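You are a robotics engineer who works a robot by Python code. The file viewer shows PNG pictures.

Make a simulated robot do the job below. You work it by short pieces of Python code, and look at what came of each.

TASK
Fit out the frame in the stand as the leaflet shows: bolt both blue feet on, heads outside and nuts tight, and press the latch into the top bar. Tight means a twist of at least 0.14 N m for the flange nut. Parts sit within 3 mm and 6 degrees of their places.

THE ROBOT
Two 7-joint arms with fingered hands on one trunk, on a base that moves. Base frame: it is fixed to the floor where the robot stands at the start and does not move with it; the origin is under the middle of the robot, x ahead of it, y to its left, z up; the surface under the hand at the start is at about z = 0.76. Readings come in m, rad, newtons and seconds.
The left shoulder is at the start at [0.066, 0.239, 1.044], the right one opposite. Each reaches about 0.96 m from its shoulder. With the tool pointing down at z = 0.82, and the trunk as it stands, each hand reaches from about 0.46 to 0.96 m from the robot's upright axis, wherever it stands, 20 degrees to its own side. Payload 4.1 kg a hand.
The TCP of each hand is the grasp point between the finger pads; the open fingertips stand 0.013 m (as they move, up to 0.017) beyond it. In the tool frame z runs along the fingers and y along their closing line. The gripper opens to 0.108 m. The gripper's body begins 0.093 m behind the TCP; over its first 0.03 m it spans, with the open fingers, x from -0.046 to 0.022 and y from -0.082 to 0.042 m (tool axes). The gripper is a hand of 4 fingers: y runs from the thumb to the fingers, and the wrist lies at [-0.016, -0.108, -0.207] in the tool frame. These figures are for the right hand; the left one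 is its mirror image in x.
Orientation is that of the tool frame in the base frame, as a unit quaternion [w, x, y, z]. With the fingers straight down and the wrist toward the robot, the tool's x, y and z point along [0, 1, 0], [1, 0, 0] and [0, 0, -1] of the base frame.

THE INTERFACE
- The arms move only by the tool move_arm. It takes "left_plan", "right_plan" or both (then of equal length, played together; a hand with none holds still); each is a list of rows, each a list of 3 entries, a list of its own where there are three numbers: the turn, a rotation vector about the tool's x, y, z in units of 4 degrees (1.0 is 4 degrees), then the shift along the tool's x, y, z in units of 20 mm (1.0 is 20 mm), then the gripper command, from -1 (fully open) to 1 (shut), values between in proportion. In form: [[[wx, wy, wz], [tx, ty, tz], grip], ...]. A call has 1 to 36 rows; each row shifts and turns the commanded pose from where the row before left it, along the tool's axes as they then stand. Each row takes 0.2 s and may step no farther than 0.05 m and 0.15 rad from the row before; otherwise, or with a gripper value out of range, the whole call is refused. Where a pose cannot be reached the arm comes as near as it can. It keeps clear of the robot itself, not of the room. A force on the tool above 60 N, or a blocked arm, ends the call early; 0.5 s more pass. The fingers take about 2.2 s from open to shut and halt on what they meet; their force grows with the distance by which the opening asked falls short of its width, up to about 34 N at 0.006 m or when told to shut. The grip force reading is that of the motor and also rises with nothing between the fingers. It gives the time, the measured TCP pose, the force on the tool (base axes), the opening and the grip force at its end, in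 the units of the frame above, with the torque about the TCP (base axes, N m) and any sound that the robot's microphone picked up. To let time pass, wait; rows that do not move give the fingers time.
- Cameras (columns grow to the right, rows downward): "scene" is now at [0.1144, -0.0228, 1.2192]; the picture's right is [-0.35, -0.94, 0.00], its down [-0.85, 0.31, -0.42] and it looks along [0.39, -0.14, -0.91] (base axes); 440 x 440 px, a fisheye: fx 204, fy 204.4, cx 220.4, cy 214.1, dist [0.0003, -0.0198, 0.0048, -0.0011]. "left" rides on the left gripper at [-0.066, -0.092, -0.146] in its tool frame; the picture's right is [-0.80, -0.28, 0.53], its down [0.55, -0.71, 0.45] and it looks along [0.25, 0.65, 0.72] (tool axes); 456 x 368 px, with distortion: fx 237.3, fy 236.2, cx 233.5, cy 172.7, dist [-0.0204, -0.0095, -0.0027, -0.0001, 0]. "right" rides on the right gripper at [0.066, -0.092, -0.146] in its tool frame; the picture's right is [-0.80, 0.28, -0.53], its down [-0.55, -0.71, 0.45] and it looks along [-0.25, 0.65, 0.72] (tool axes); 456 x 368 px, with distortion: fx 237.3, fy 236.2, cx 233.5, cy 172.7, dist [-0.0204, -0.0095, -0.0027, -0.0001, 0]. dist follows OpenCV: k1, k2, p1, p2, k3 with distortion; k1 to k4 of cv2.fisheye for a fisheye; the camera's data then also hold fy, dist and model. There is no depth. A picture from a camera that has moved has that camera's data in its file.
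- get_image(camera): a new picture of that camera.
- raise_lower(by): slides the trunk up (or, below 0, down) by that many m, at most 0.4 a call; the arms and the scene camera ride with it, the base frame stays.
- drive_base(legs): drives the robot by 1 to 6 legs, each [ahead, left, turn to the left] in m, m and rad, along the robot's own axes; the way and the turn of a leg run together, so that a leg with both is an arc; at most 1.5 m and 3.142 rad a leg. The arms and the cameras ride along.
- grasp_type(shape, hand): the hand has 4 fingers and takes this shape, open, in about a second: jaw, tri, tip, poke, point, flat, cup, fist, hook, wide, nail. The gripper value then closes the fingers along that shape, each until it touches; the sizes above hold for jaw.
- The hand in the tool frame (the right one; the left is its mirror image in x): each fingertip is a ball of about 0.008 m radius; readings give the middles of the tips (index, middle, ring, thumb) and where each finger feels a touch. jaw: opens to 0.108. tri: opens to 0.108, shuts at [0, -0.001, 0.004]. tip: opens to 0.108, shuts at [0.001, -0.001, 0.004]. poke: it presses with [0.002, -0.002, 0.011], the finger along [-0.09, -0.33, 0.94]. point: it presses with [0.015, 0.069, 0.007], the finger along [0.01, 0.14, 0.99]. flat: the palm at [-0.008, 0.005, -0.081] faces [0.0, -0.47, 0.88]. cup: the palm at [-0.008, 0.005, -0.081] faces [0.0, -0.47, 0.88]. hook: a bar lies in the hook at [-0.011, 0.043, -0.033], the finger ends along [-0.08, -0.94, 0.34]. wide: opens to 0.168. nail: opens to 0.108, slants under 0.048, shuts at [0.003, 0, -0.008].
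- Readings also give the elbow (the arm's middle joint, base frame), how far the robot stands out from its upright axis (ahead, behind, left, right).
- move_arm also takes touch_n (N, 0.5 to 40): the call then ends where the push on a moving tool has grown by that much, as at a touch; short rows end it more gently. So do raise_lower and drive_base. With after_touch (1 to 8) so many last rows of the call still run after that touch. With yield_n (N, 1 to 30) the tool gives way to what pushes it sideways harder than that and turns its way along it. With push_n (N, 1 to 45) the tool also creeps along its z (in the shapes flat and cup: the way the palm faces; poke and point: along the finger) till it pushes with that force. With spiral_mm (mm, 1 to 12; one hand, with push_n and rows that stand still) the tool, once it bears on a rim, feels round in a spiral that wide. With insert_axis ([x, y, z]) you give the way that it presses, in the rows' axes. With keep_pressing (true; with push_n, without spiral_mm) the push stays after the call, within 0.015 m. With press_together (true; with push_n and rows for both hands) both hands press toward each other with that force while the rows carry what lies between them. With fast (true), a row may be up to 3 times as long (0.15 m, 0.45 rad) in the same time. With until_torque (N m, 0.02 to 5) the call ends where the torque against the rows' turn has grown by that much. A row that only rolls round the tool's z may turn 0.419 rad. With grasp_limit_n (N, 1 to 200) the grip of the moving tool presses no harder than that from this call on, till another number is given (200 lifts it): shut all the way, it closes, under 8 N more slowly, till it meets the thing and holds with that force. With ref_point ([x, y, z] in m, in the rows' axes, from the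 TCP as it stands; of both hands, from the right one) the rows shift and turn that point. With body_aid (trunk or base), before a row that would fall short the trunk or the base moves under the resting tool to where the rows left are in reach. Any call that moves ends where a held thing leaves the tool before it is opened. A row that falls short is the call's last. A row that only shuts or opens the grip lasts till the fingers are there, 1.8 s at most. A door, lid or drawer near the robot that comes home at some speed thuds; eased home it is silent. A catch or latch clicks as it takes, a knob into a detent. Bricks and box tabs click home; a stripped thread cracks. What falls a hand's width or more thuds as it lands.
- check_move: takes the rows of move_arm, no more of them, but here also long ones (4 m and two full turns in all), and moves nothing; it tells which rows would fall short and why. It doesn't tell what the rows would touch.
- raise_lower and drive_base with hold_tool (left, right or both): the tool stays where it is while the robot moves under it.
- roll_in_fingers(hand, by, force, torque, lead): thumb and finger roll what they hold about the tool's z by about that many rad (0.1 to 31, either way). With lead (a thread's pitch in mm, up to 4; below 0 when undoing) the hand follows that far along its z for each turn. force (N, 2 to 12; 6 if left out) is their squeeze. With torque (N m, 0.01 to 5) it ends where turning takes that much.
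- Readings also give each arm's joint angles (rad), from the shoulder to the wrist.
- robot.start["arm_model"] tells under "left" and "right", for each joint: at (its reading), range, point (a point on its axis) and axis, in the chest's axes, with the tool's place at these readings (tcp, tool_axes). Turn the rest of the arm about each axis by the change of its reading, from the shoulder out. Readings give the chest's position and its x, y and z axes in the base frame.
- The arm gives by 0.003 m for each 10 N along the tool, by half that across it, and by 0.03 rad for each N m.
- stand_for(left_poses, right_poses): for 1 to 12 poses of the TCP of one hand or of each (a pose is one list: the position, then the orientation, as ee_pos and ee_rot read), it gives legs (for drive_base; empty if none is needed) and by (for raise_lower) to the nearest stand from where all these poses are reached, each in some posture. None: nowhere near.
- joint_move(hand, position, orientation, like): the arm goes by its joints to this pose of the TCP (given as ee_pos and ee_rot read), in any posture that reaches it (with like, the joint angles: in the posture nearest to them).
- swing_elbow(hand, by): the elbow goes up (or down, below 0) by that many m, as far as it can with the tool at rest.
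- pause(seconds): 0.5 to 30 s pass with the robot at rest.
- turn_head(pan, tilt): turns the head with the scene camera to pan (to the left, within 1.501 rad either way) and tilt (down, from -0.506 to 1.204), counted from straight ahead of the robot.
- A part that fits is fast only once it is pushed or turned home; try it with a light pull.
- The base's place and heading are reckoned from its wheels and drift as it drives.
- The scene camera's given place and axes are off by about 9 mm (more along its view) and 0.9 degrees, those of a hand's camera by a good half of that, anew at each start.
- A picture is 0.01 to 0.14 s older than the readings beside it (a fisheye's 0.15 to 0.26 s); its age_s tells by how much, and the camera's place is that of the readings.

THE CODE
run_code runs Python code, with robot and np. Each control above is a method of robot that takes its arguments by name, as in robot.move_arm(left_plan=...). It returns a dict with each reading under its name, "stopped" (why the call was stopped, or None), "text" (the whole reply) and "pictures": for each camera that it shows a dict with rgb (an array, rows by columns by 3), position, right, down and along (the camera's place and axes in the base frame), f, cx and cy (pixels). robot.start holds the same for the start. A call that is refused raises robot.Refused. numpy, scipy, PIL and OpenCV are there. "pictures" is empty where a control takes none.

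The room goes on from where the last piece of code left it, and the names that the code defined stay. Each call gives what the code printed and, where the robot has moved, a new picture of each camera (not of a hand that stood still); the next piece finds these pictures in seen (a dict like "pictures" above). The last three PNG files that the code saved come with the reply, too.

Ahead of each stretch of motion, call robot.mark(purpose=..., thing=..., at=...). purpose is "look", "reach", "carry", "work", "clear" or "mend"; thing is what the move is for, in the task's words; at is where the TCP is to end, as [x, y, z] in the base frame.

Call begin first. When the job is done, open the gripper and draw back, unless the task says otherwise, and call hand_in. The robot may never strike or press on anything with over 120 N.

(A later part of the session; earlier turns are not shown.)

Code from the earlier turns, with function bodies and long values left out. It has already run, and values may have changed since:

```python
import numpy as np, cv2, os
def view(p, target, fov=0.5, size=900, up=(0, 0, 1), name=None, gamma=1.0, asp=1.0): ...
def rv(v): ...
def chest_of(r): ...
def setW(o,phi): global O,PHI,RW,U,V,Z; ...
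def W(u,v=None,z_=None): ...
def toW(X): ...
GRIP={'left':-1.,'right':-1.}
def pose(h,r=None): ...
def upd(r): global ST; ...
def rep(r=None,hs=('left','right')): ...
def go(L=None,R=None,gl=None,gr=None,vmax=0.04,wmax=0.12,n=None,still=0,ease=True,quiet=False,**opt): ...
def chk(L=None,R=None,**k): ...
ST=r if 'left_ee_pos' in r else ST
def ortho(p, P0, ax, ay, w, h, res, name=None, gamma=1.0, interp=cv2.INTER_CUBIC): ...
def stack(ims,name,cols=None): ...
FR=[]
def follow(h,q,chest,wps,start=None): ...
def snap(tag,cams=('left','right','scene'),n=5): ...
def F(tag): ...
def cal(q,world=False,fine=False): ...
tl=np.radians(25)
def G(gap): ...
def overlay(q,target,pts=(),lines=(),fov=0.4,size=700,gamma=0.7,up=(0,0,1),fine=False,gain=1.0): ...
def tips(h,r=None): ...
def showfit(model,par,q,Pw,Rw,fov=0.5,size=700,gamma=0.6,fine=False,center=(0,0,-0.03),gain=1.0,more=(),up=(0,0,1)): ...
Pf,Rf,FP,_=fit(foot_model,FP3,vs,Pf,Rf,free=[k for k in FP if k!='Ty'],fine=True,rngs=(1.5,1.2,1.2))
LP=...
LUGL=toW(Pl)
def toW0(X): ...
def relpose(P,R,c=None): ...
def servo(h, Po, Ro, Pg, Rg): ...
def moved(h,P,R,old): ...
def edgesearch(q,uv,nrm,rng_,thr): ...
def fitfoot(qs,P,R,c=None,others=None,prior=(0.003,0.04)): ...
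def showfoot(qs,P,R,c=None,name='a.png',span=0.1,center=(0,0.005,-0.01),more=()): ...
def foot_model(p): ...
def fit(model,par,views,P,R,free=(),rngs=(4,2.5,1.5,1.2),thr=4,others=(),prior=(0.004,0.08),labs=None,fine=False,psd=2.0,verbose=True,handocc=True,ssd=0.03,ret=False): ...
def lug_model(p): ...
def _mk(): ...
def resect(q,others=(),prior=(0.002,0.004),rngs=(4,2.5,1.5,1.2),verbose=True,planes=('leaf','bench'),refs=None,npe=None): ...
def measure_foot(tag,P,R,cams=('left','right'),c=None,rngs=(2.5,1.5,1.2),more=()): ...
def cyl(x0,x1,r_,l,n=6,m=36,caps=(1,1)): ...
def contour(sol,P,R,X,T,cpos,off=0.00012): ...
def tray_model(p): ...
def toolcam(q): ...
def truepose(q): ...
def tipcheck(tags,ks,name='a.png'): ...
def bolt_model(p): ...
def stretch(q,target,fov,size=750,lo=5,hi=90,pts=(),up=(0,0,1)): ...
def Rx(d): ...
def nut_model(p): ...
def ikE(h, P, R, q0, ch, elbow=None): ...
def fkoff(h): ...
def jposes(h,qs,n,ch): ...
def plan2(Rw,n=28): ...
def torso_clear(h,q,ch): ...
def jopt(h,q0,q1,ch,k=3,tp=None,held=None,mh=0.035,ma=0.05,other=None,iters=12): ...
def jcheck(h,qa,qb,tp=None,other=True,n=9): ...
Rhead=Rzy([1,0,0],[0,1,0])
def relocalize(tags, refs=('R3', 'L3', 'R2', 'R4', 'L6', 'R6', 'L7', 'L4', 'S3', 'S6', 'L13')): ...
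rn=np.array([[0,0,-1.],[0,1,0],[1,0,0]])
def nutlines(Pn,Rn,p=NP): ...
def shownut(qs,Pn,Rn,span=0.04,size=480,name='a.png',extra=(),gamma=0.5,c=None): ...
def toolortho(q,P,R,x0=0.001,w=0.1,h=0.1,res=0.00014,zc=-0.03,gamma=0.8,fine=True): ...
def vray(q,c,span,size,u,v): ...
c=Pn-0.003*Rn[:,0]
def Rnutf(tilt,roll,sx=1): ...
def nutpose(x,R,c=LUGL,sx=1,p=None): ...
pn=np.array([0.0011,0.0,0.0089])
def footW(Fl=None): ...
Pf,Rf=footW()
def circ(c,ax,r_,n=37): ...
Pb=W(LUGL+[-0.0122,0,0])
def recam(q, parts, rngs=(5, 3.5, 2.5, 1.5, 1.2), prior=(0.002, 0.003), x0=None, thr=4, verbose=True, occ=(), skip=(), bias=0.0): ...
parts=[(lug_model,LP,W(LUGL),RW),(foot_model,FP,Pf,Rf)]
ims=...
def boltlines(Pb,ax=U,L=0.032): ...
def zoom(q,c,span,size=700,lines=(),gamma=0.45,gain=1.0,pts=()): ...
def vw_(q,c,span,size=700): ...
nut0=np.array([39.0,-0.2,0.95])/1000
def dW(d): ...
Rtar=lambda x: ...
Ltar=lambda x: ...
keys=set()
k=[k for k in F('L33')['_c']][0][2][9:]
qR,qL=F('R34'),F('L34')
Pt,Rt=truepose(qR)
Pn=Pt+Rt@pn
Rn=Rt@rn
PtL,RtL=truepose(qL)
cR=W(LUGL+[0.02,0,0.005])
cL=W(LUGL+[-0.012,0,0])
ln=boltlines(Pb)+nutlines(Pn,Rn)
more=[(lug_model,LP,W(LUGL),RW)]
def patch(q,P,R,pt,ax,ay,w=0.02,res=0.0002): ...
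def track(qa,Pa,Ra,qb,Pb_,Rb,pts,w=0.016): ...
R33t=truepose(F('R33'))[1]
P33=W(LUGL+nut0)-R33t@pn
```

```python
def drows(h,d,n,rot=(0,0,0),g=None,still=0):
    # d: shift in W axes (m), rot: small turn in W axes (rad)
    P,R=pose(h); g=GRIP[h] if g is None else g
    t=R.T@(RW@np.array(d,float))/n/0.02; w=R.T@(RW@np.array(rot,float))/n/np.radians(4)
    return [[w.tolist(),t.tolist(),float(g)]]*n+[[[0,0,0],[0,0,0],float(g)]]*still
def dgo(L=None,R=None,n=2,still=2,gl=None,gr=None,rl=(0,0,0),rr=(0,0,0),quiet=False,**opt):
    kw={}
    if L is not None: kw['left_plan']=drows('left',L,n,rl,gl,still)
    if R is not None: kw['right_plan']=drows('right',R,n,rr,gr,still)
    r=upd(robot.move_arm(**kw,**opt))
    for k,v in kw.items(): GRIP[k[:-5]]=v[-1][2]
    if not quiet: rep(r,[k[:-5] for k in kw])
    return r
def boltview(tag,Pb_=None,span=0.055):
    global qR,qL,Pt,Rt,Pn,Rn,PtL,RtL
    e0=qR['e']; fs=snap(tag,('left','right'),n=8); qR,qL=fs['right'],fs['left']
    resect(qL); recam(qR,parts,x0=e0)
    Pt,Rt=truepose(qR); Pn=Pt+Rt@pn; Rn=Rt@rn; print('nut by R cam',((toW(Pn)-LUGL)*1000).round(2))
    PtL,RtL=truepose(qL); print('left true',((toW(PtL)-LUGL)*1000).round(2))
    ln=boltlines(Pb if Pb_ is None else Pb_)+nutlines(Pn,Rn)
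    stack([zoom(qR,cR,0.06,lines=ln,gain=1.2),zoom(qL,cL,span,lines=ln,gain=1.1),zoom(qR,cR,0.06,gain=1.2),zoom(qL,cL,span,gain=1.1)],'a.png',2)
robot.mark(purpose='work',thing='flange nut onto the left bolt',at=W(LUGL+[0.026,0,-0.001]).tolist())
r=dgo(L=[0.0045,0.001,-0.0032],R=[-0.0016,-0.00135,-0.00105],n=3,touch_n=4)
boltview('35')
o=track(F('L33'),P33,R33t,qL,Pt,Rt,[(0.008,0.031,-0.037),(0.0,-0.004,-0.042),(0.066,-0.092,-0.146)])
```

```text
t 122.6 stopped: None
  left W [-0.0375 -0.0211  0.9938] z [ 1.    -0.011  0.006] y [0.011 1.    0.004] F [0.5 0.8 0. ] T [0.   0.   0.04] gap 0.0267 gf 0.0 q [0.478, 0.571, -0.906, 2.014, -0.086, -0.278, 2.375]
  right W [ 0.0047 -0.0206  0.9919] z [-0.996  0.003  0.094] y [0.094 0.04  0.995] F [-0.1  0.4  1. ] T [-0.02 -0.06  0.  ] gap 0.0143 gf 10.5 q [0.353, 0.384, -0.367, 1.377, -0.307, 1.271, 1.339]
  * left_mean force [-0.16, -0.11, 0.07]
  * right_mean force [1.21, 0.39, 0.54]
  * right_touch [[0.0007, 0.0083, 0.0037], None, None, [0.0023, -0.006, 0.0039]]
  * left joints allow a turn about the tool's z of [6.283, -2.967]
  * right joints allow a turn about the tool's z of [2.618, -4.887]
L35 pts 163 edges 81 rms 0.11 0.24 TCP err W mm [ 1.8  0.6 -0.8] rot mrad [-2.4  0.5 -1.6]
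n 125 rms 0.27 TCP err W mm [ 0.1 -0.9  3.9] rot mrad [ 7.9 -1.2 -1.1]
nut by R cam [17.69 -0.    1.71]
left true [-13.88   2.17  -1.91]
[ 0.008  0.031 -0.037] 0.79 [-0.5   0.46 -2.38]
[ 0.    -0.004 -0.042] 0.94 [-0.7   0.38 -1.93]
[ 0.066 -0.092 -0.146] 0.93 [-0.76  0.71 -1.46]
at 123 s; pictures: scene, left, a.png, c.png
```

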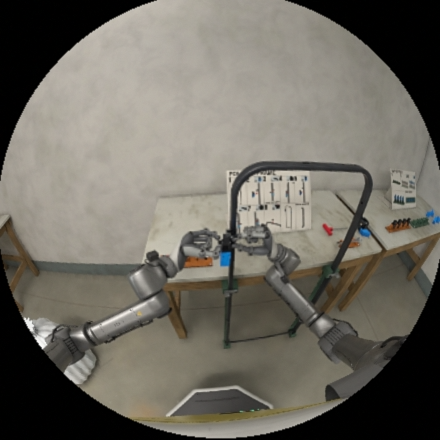

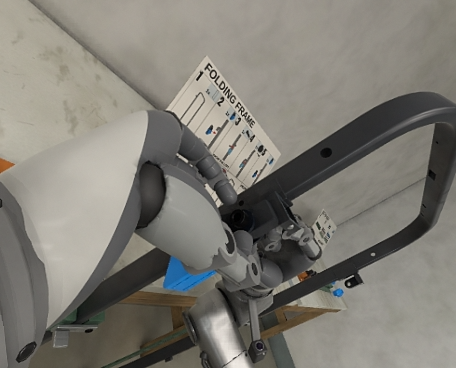

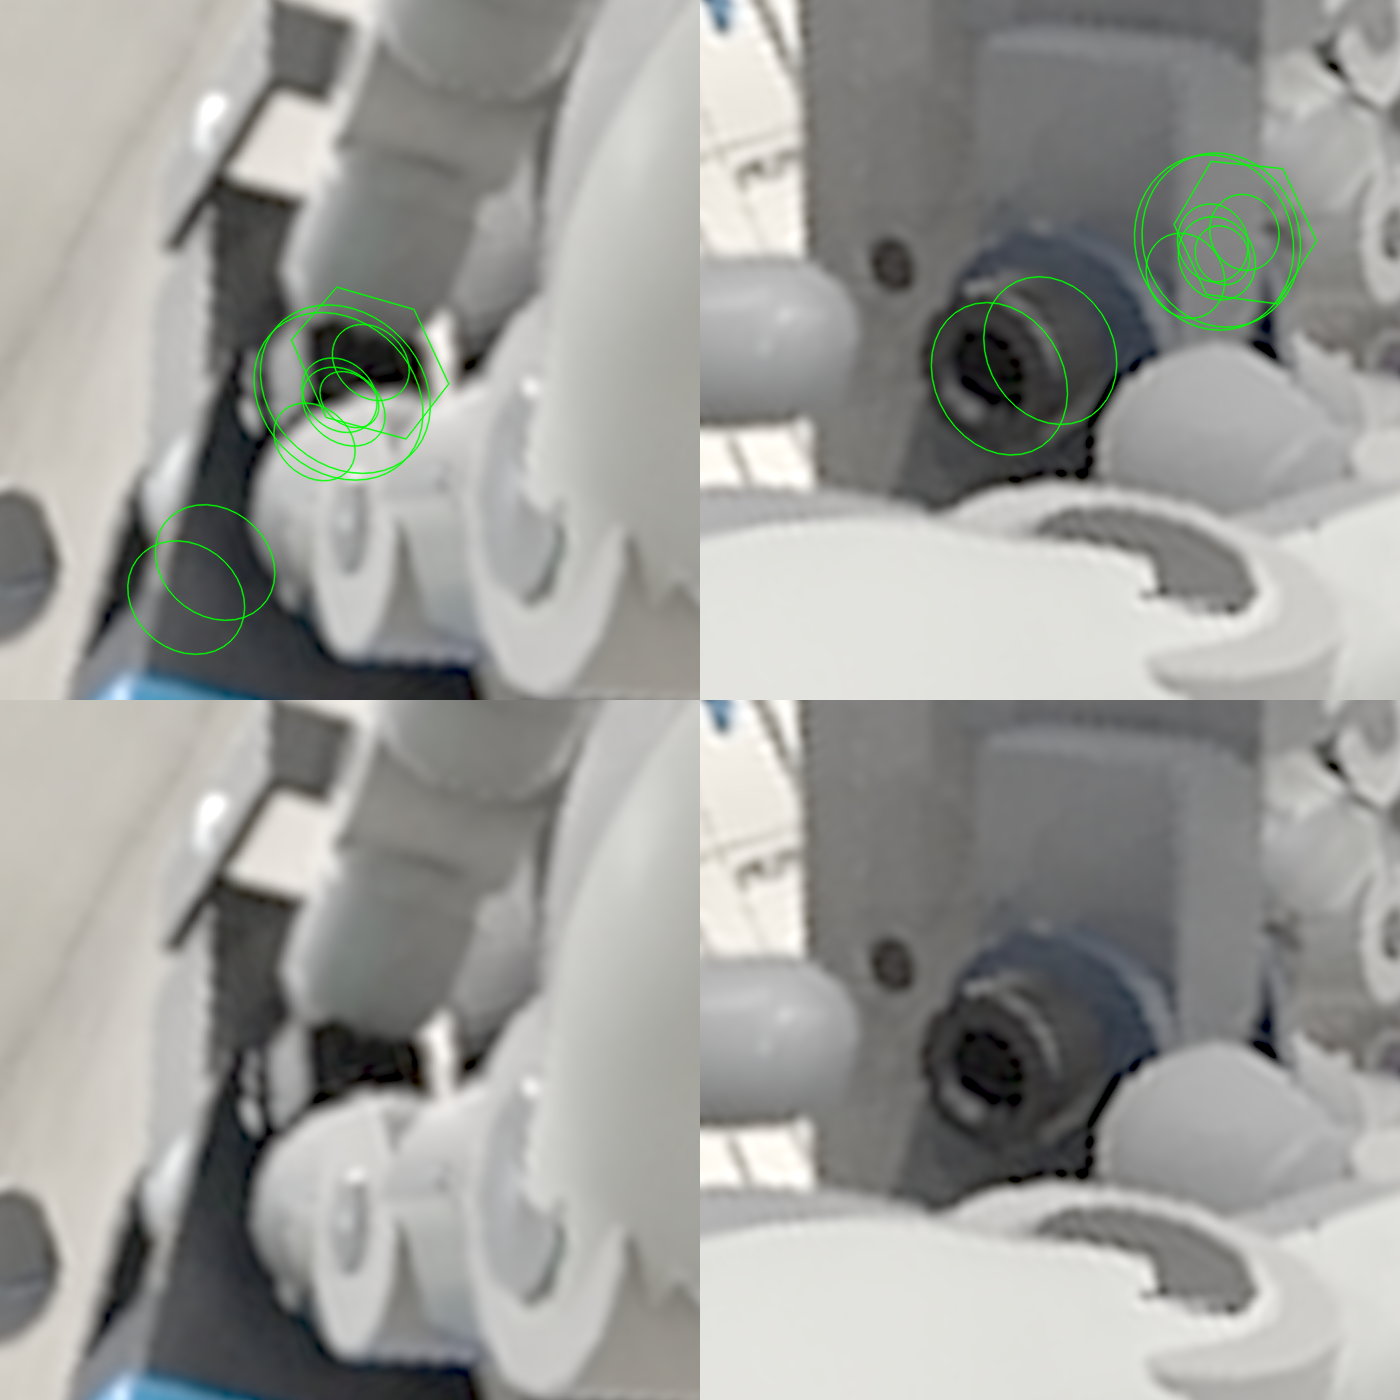

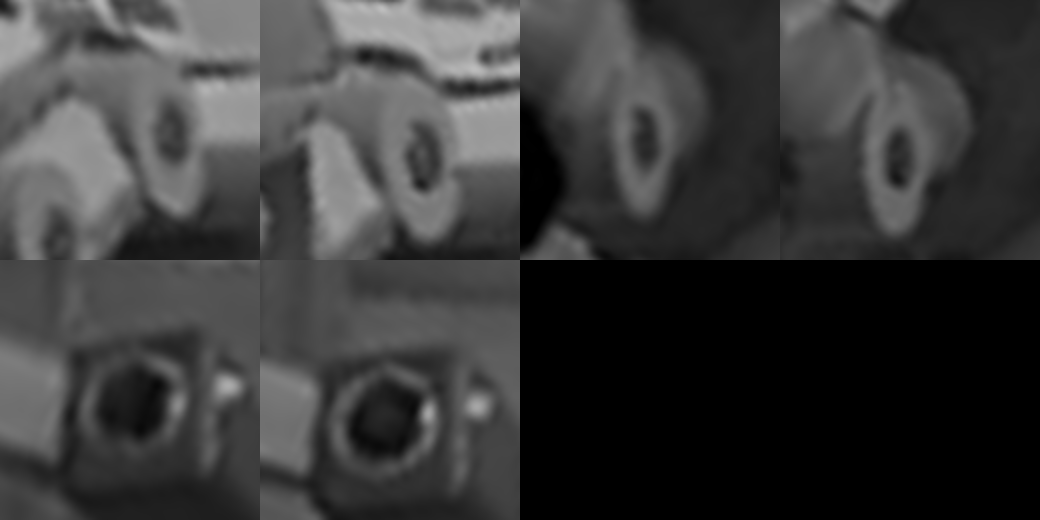

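```python
robot.mark(purpose='work',thing='screw the left bolt into the flange nut',at=W(LUGL+[-0.0142,0.0005,-0.001]).tolist())
rows=drows('left',[-0.0003,-0.0013,0.0008],1)+[[[0,0,0],[0,0,0],1.0]]*3
r=upd(robot.move_arm(left_plan=rows,grasp_limit_n=6)); GRIP['left']=1.0; rep(r); print(r['left_fingertips'])
boltview('36')
```

```text
t 124.9 stopped: None
  left W [-0.0367 -0.0235  0.9938] z [ 1.    -0.012  0.006] y [0.012 1.    0.002] F [-1.7 -0.2  0.2] T [-0.02 -0.02  0.01] gap 0.0084 gf 6.5 q [0.475, 0.574, -0.906, 2.021, -0.086, -0.279, 2.375]
  right W [ 0.0048 -0.0206  0.9919] z [-0.995 -0.001  0.096] y [0.096 0.038 0.995] F [ 2.   0.6 -0.5] T [0.01 0.01 0.02] gap 0.0143 gf 10.2 q [0.353, 0.384, -0.367, 1.377, -0.307, 1.271, 1.339]
  * left_mean force [-0.61, -0.09, 0.06]
  * left_touch [[-0.0043, 0.0045, -0.0067], None, None, [-0.0013, -0.0074, -0.006]]
  * right_mean force [1.47, 0.55, -0.25]
  * right_touch [[0.0005, 0.0086, 0.0032], None, None, [0.0021, -0.0068, 0.0036]]
  * left joints allow a turn about the tool's z of [6.283, -2.967]
[[-0.0033, 0.01, -0.0083], [0.0084, -0.0043, -0.0593], [0.0262, -0.0058, -0.0682], [-0.0004, -0.0135, -0.0087]]
L36 pts 169 edges 72 rms 0.08 0.24 TCP err W mm [-3.  -0.2  0. ] rot mrad [-2.3  0.8 -2.7]
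n 120 rms 0.3 TCP err W mm [-2.1  0.4  5.1] rot mrad [ 0.3 -0.7 -0. ]
nut by R cam [15.67  1.37  2.98]
left true [-17.9   -1.1   -1.09]
at 125 s; pictures: scene, left, a.png
```

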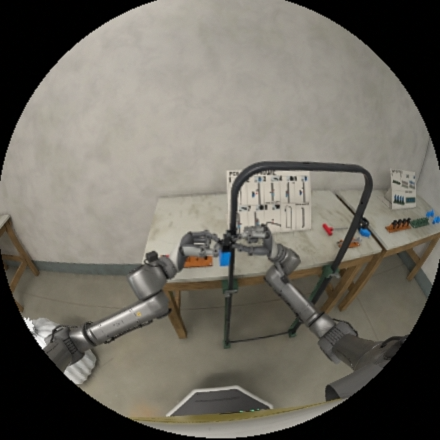

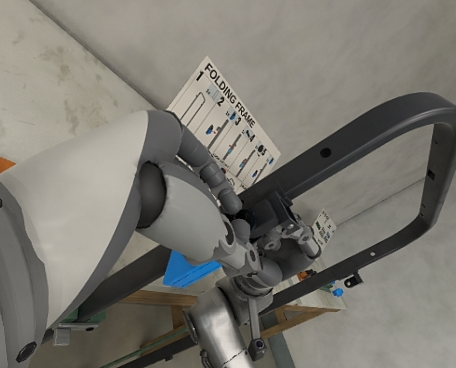

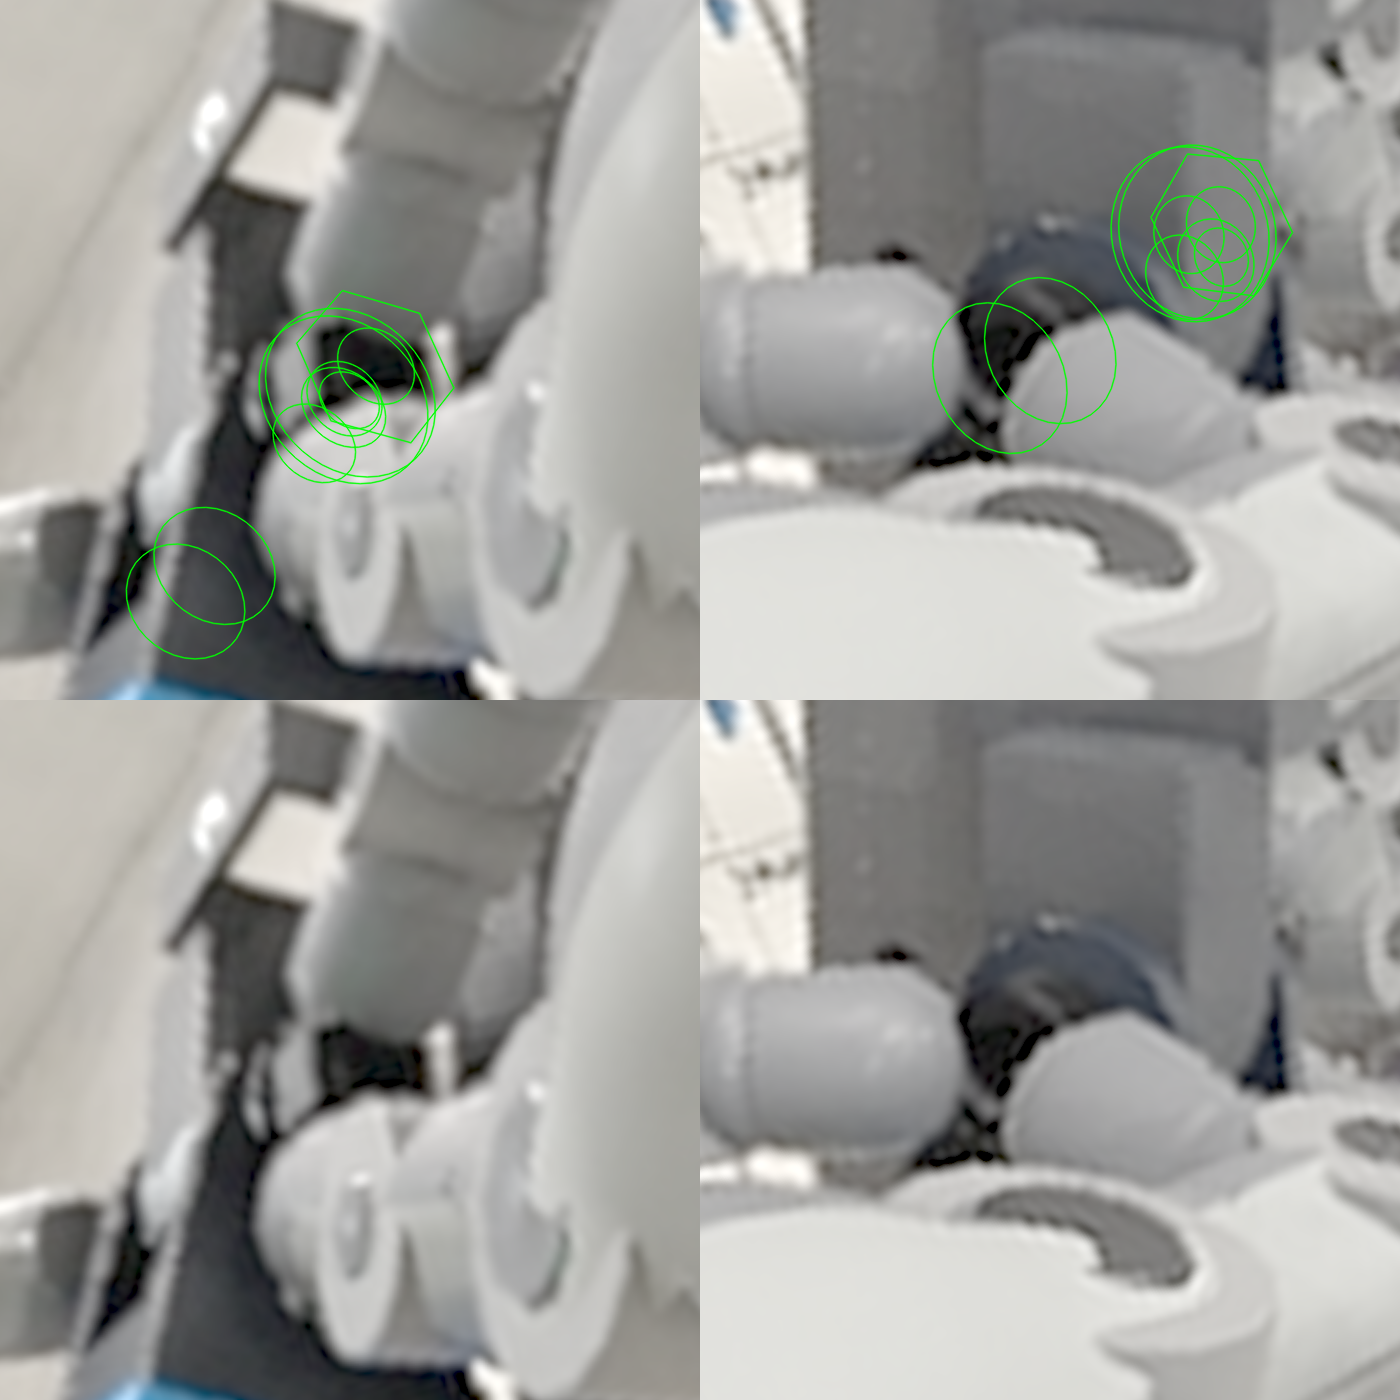

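```python
r=upd(robot.roll_in_fingers(hand='left',by=6.3,force=6,torque=0.08,lead=1.25)); rep(r); print(r['left_fingertips']); print(r['text'][:600])
boltview('37')
```

```text
t 156.2 stopped: the grip shut on nothing
  left W [-0.0443 -0.0223  0.9975] z [ 1.    -0.015  0.021] y [-0.022 -0.916  0.4  ] F [-1.5  2.7 -0.4] T [-0.01 -0.03 -0.01] gap 0.0 gf 5.5 q [0.792, 0.319, -0.681, 1.079, -0.583, 1.614, 0.311]
  right W [ 0.0048 -0.0208  0.9915] z [-0.995  0.     0.095] y [0.095 0.039 0.995] F [ 0.6 -0.6  1.1] T [ 0.02 -0.06  0.02] gap 0.0135 gf 10.0 q [0.351, 0.384, -0.367, 1.382, -0.309, 1.269, 1.339]
  * left_mean force [-0.35, 1.29, -0.38]
  * left_touch [None, None, None, [-0.0003, -0.0028, -0.0049]]
  * right_mean force [0.91, -0.01, 0.56]
  * right_touch [[0.0018, 0.0078, 0.0037], None, None, [0.0018, -0.0064, 0.0039]]
  * fingers rolled 5.411
  * strokes 5
[[-0.0043, 0.0033, -0.0089], [0.0084, -0.005, -0.0623], [0.0262, -0.0058, -0.0682], [-0.0028, -0.0091, -0.0095]]
t: 156.2
left_ee_pos: [0.3562, 0.7906, 0.9975]
left_ee_rot: [0.096, 0.673, 0.191, 0.708]
left_force: [-1.9, 2.4, -0.4]
left_mean force: [-0.35, 1.29, -0.38]
left_torque: [-0.01, -0.03, -0.01]
left_finger_gap: 0.0
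left_grip_force: 5.5
left_shape: nail
left_fingertips: [[-0.0043, 0.0033, -0.0089], [0.0084, -0.005, -0.0623], [0.0262, -0.0058, -0.0682], [-0.0028, -0.0091, -0.0095]]
left_touch: [-, -, -, [-0.0003, -0.0028, -0.0049]]
left_joint angles: [0.792, 0.319, -0.681, 1.079, -0.583, 1.614, 0.311]
left_elbow: [0.0361, 0.5467, 0.936]
right_ee_pos: [0.4044, 0.7998, 0.9915]
right_ee_rot: [0.572, 
L37 pts 0 edges 70 rms None 0.29 TCP err W mm [ 0.9  0.6 -2.3] rot mrad [3.3 1.4 4.8]
n 108 rms 0.31 TCP err W mm [-1.  -0.2  4.2] rot mrad [-4.8  1.7 -2.5]
nut by R cam [16.69  0.57  1.67]
left true [-21.56   0.91   0.32]
at 156 s; pictures: scene, left, a.png
```

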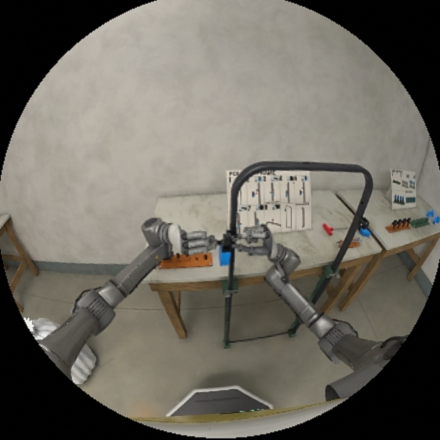

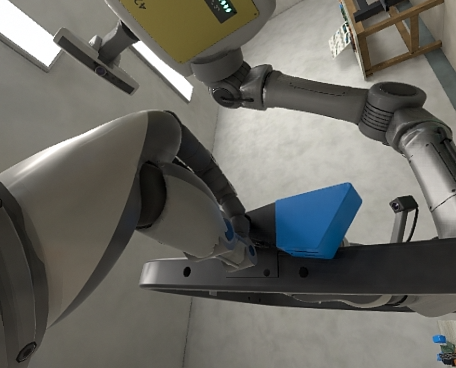

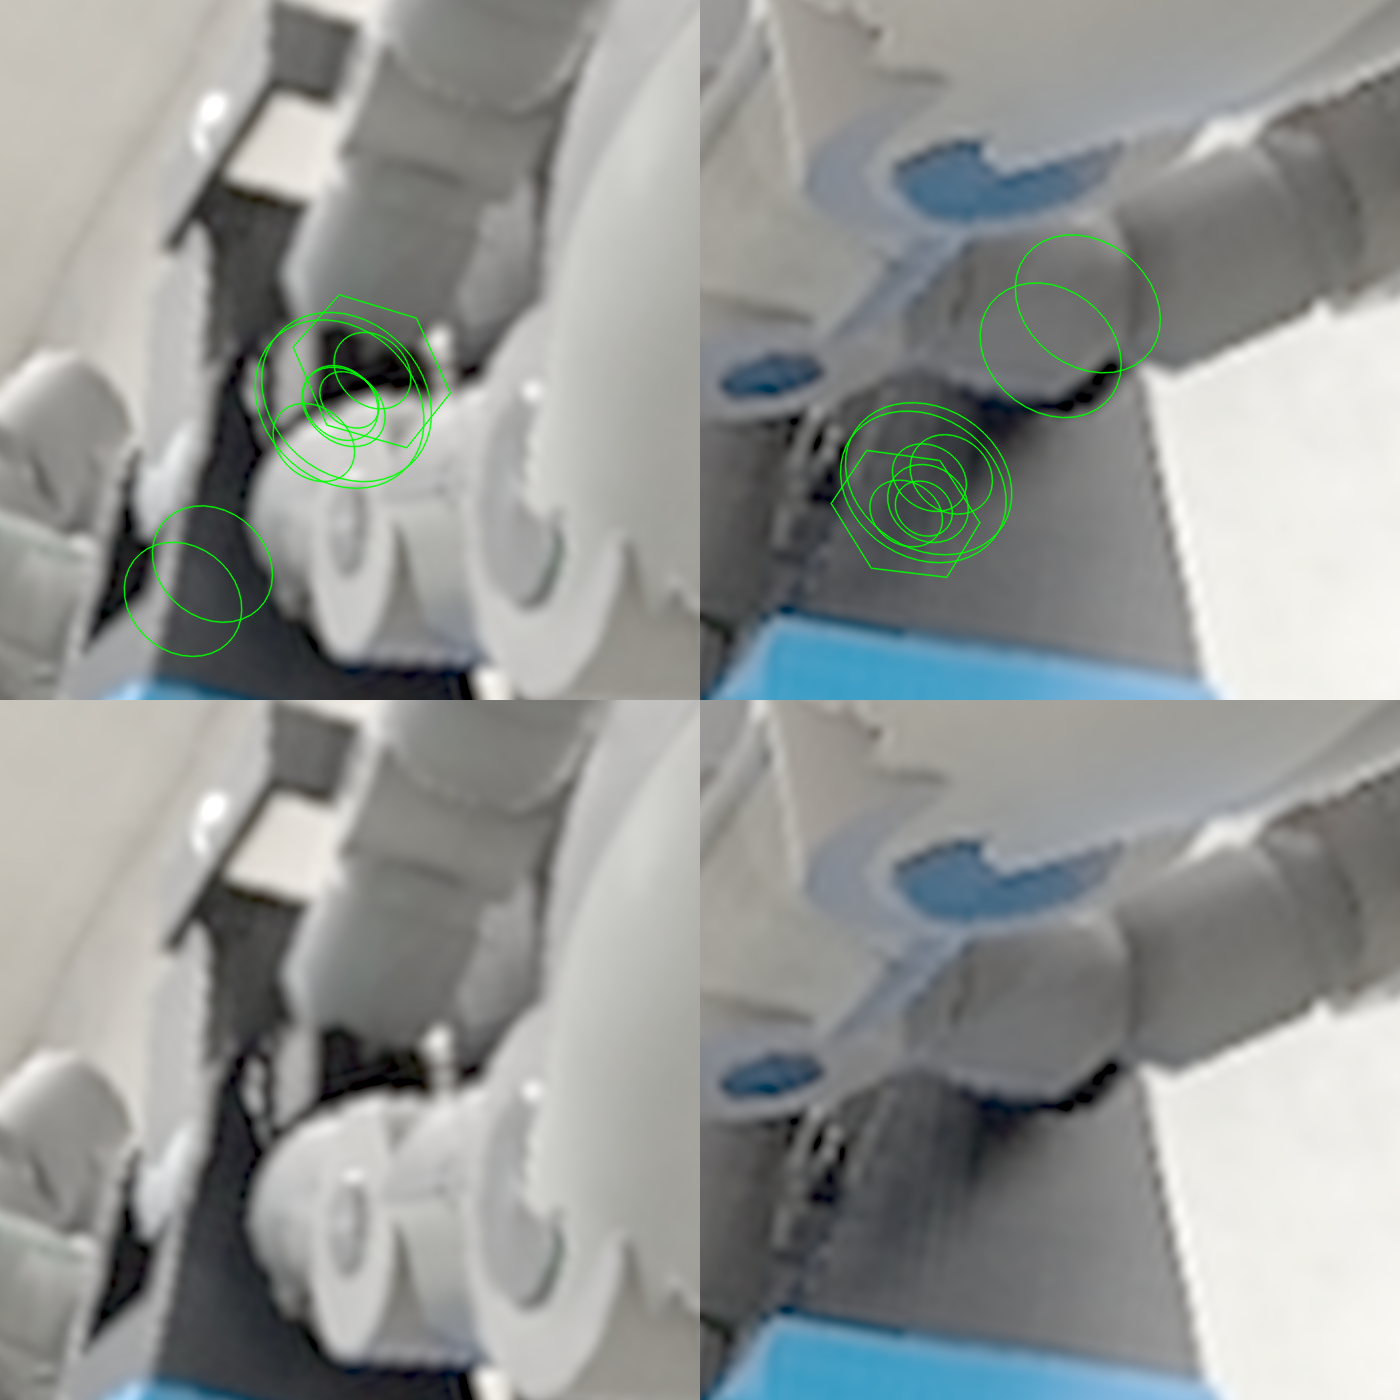

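```python
print(r['text'])
qS=snap('37s',('scene',),n=8)['scene']
stack([view(cal(qS),W(LUGL+[-0.05,0,-0.03]),0.7,700,gamma=0.8)['rgb'],view(cal(qR,fine=True),W(LUGL+[-0.02,0,-0.01]),0.6,700,gamma=0.6)['rgb']],'a.png')
```

```text
t: 156.2
left_ee_pos: [0.3562, 0.7906, 0.9975]
left_ee_rot: [0.096, 0.673, 0.191, 0.708]
left_force: [-1.9, 2.4, -0.4]
left_mean force: [-0.35, 1.29, -0.38]
left_torque: [-0.01, -0.03, -0.01]
left_finger_gap: 0.0
left_grip_force: 5.5
left_shape: nail
left_fingertips: [[-0.0043, 0.0033, -0.0089], [0.0084, -0.005, -0.0623], [0.0262, -0.0058, -0.0682], [-0.0028, -0.0091, -0.0095]]
left_touch: [-, -, -, [-0.0003, -0.0028, -0.0049]]
left_joint angles: [0.792, 0.319, -0.681, 1.079, -0.583, 1.614, 0.311]
left_elbow: [0.0361, 0.5467, 0.936]
right_ee_pos: [0.4044, 0.7998, 0.9915]
right_ee_rot: [0.572, 0.503, -0.447, -0.47]
right_force: [0.7, -0.5, 1.1]
right_mean force: [0.91, -0.01, 0.56]
right_torque: [0.03, -0.06, 0.02]
right_finger_gap: 0.0135
right_grip_force: 10.0
right_shape: tip
right_fingertips: [[0.0011, 0.0122, 0.0025], [-0.0093, -0.0016, -0.0638], [-0.0265, -0.004, -0.0706], [0.0008, -0.0102, 0.0025]]
right_touch: [[0.0018, 0.0078, 0.0037], -, -, [0.0018, -0.0064, 0.0039]]
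right_joint angles: [0.351, 0.384, -0.367, 1.382, -0.309, 1.269, 1.339]
right_elbow: [0.7082, 0.5223, 0.8487]
trunk travel left (down, up): [-0.679, 0.261]
robot x, y, heading: [0.3961, 0.2244, 1.745]
stands out: [0.731, 0.289, 0.384, 0.441]
chest position: [0.3951, 0.2322, 1.1715]
chest axes: [[-0.1752, 0.9845, -0.0046], [-0.9845, -0.1752, 0.0006], [-0.0002, 0.0046, 1.0]]
head pan, tilt: [-0.119, 0.6]
fingers rolled: 5.411
strokes: 5
stopped: the grip shut on nothing
at 156 s; pictures: a.png
```

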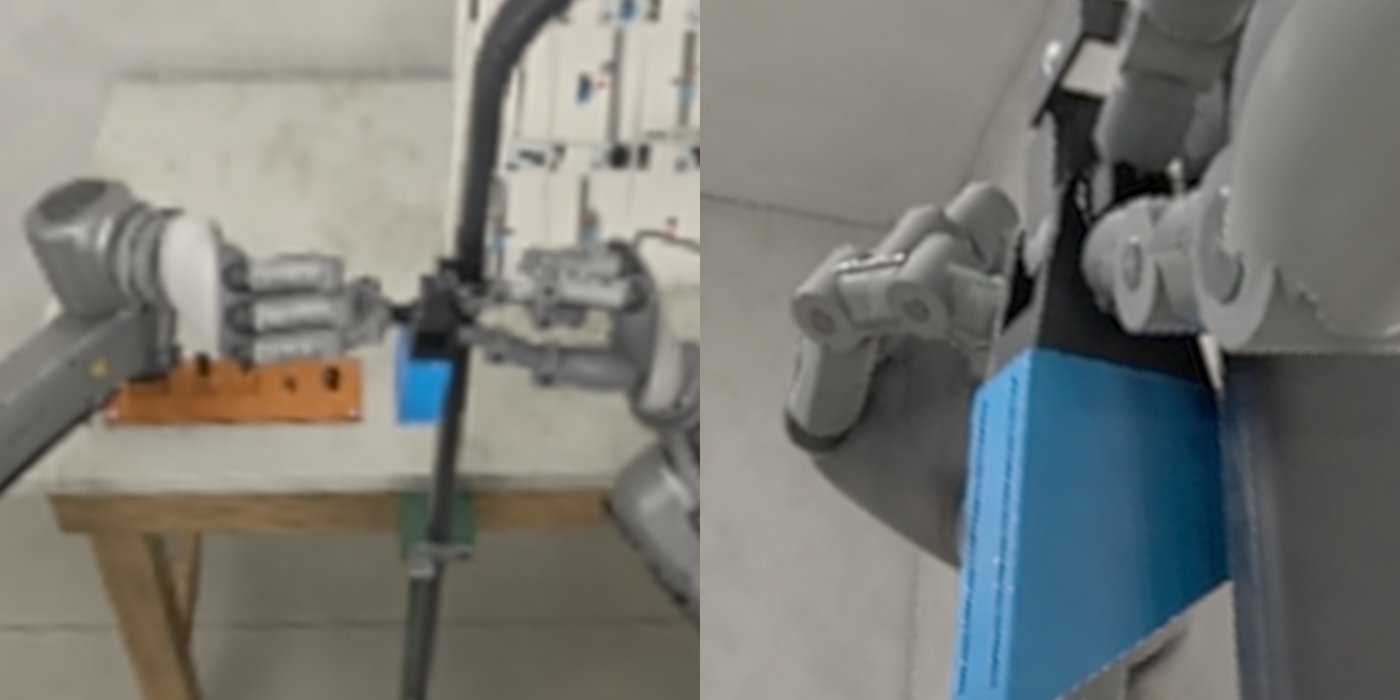

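```python
qS=snap('37t',('scene',),n=20)['scene']
recam(qS,parts,rngs=(2,1.5,1.2))
c=W(LUGL+[-0.01,0,0])
tl=tips('left')+(PtL-pose('left')[0])
ims=[overlay(qS,c,pts=[(x,0.008) for x in tl[[0,3]]],lines=boltlines(Pb),fov=0.1/0.56,size=700,gamma=0.7,fine=True),showfit(foot_model,FP,qS,Pf,Rf,0.1/0.56,700,center=(-0.01,0,0),more=[(lug_model,LP,W(LUGL),RW)],fine=True,gamma=0.7),
     overlay(qL,c,pts=[(x,0.008) for x in tl[[0,3]]],lines=boltlines(Pb-0.006*U)[:2],fov=0.07/0.18,size=700,gamma=0.5,fine=True),overlay(qR,c,pts=[(x,0.008) for x in tl[[0,3]]],lines=boltlines(Pb-0.006*U)[:2],fov=0.07/0.2,size=700,gamma=0.5,fine=True)]
stack(ims,'a.png',2)
```

```text
Traceback (most recent call last):
  File "code110", line 3, in <module>
    recam(qS,parts,rngs=(2,1.5,1.2))
    ~~~~~^^^^^^^^^^^^^^^^^^^^^^^^^^^
  File "code98", line 23, in recam
    q['e']=e; P,R=pose(q['cam'],q['st']); Pt,Rt=truepose(q)
                  ~~~~^^^^^^^^^^^^^^^^^^
  File "code8", line 15, in pose
    r=r or ST; return np.array(r[h+'_ee_pos']),q2R(r[h+'_ee_rot'])
                               ~^^^^^^^^^^^^^
KeyError: 'scene_ee_pos'
at 156 s; pictures: none, as the robot has not moved
```

```python
print(qS['e'])
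c=W(LUGL+[-0.01,0,0])
tl=tips('left')+(PtL-pose('left')[0])
ims=[overlay(qS,c,pts=[(x,0.008) for x in tl[[0,3]]],lines=boltlines(Pb),fov=0.1/0.56,size=700,gamma=0.7,fine=True),showfit(foot_model,FP,qS,Pf,Rf,0.1/0.56,700,center=(-0.01,0,0),more=[(lug_model,LP,W(LUGL),RW)],fine=True,gamma=0.7),
     overlay(qL,c,pts=[(x,0.008) for x in tl[[0,3]]],lines=boltlines(Pb-0.006*U)[:2],fov=0.07/0.18,size=700,gamma=0.5,fine=True),overlay(qR,c,pts=[(x,0.008) for x in tl[[0,3]]],lines=boltlines(Pb-0.006*U)[:2],fov=0.07/0.2,size=700,gamma=0.5,fine=True)]
stack(ims,'a.png',2)
```

```text
[ 0.001   0.0002 -0.0043 -0.0016 -0.0008 -0.0036]
at 156 s; pictures: a.png
```

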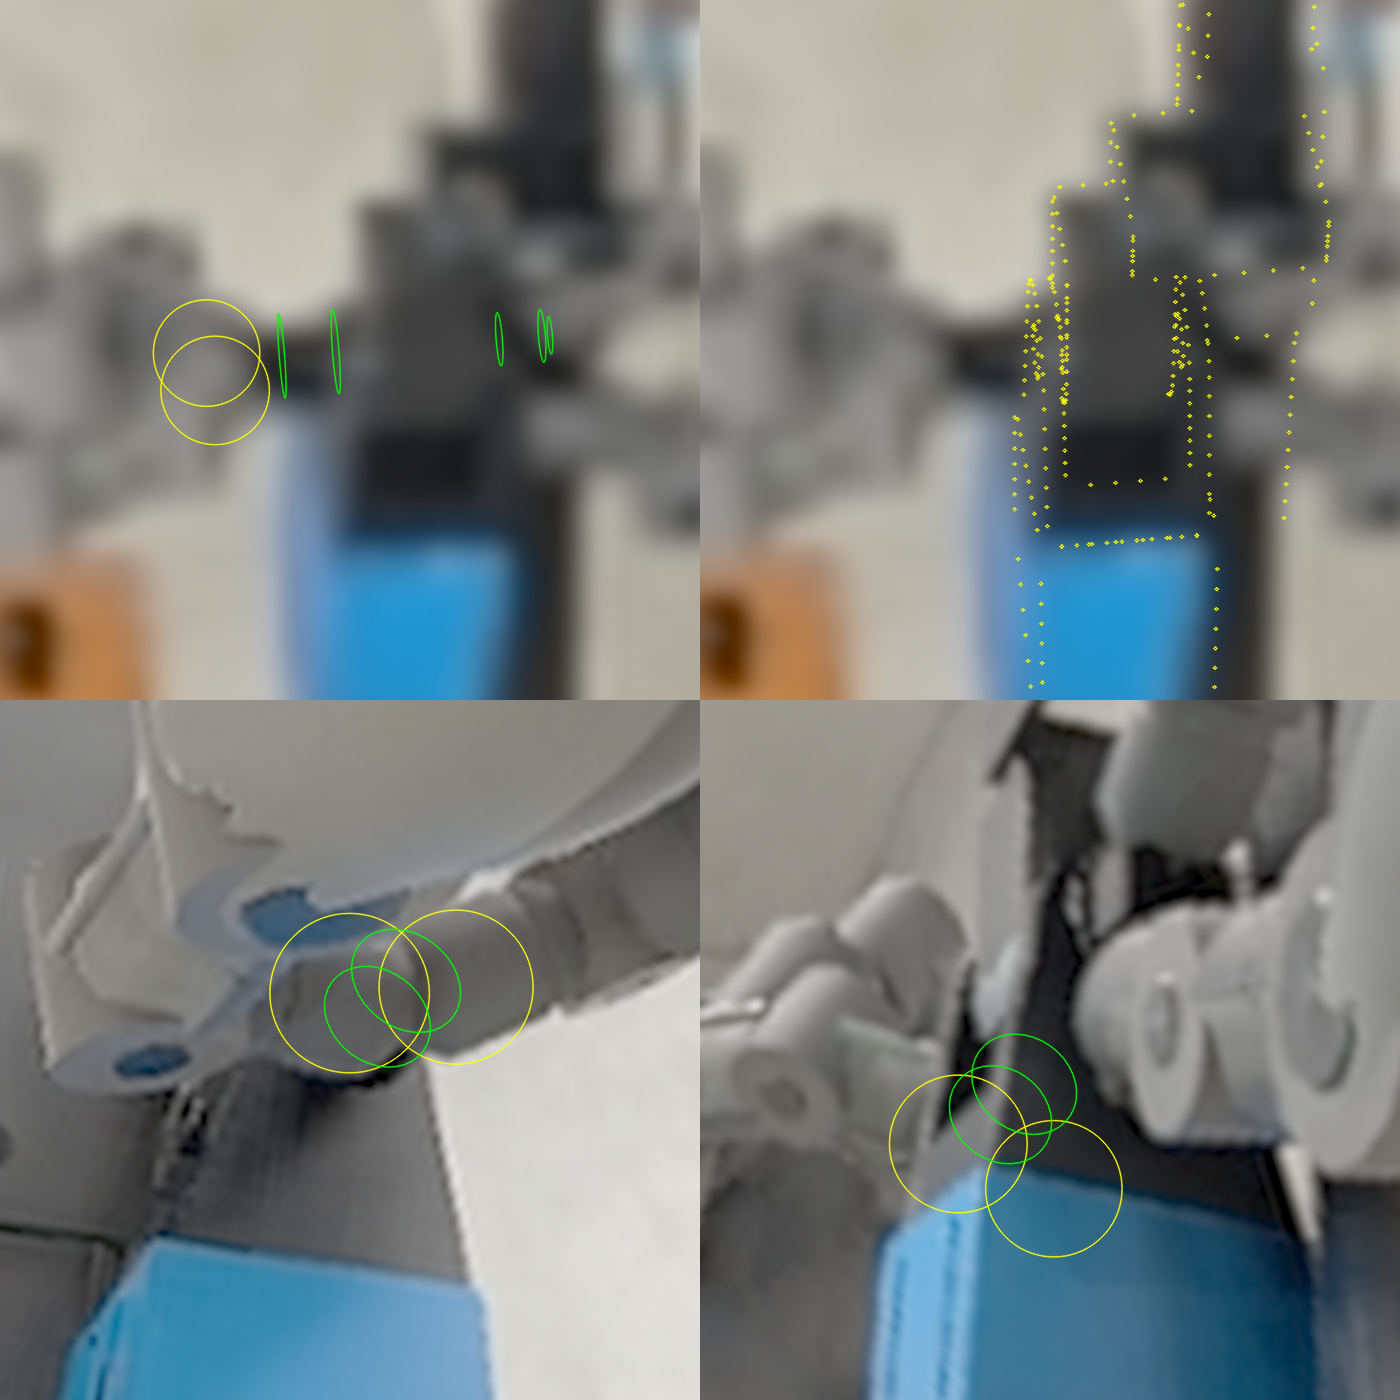

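```python
pL=np.array([-0.002,-0.0017,-0.0075])
def headpose(x,roll,c=LUGL,sx=1):
    R=Rhead@rv([0,0,roll]); return W(c+[x*sx,0,0])-R@pL,R
PLc,RLc=pose('left')
wl=[(PLc-0.008*U,RLc)]+[headpose(-0.04,a) for a in (2.3,1.9,1.5,1.1,0.7)]+[headpose(-0.031,0.7)]
print(follow('left',np.array(ST['left_joint angles']),chest_of(ST),wl)[-1]); chk(L=wl,wmax=0.14)
robot.mark(purpose='mend',thing='head of the left bolt, grip it deeper',at=wl[-1][0].tolist())
r=go(L=wl,gl=G(0.026),vmax=0.012,wmax=0.14,still=3); rep(r,['right'])
boltview('38',Pb-0.006*U,span=0.07)
```

```text
(array([ 0.37,  0.39, -0.74,  1.77, -0.12,  0.3 ,  1.7 ]), np.float64(0.0), (np.float64(0.067), 'wr-lugL'), (array([-0.45, -0.35,  0.84]), array([-0.25, -0.09,  0.91])))
17 rows: every row is in reach
t 160.6 stopped: None
  left W [-0.0451 -0.0202  0.9945] z [ 1.    -0.01   0.002] y [0.006 0.761 0.649] F [-0.4 -0.3 -0.7] T [-0.04 -0.   -0.02] gap 0.0256 gf 0.1 q [0.37, 0.401, -0.745, 1.78, -0.084, 0.295, 1.66]
  * left_mean force [0.16, -0.24, 0.28]
  * right_mean force [0.94, -0.33, 0.27]
  * right_touch [[0.0008, 0.0077, 0.0033], None, None, [0.0013, -0.0059, 0.0033]]
  * left joints allow a turn about the tool's z of [6.283, -3.665]
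t 160.6 stopped: None
  right W [ 0.0044 -0.021   0.9916] z [-0.995  0.     0.095] y [0.095 0.039 0.995] F [ 1.9  0.8 -0.1] T [ 0.01 -0.02 -0.01] gap 0.0135 gf 10.1 q [0.353, 0.384, -0.367, 1.377, -0.309, 1.271, 1.339]
  * left_mean force [0.16, -0.24, 0.28]
  * right_mean force [0.94, -0.33, 0.27]
  * right_touch [[0.0008, 0.0077, 0.0033], None, None, [0.0013, -0.0059, 0.0033]]
  * left joints allow a turn about the tool's z of [6.283, -3.665]
L38 pts 32 edges 84 rms 0.11 0.22 TCP err W mm [ 0.1 -0.1  0.4] rot mrad [-2.9  0.   1.6]
n 122 rms 0.3 TCP err W mm [-0.1 -1.1  3.9] rot mrad [ 8.3 -2.   1.5]
nut by R cam [17.29 -0.62  1.44]
left true [-23.17   2.38   0.02]
at 161 s; pictures: scene, left, a.png
```

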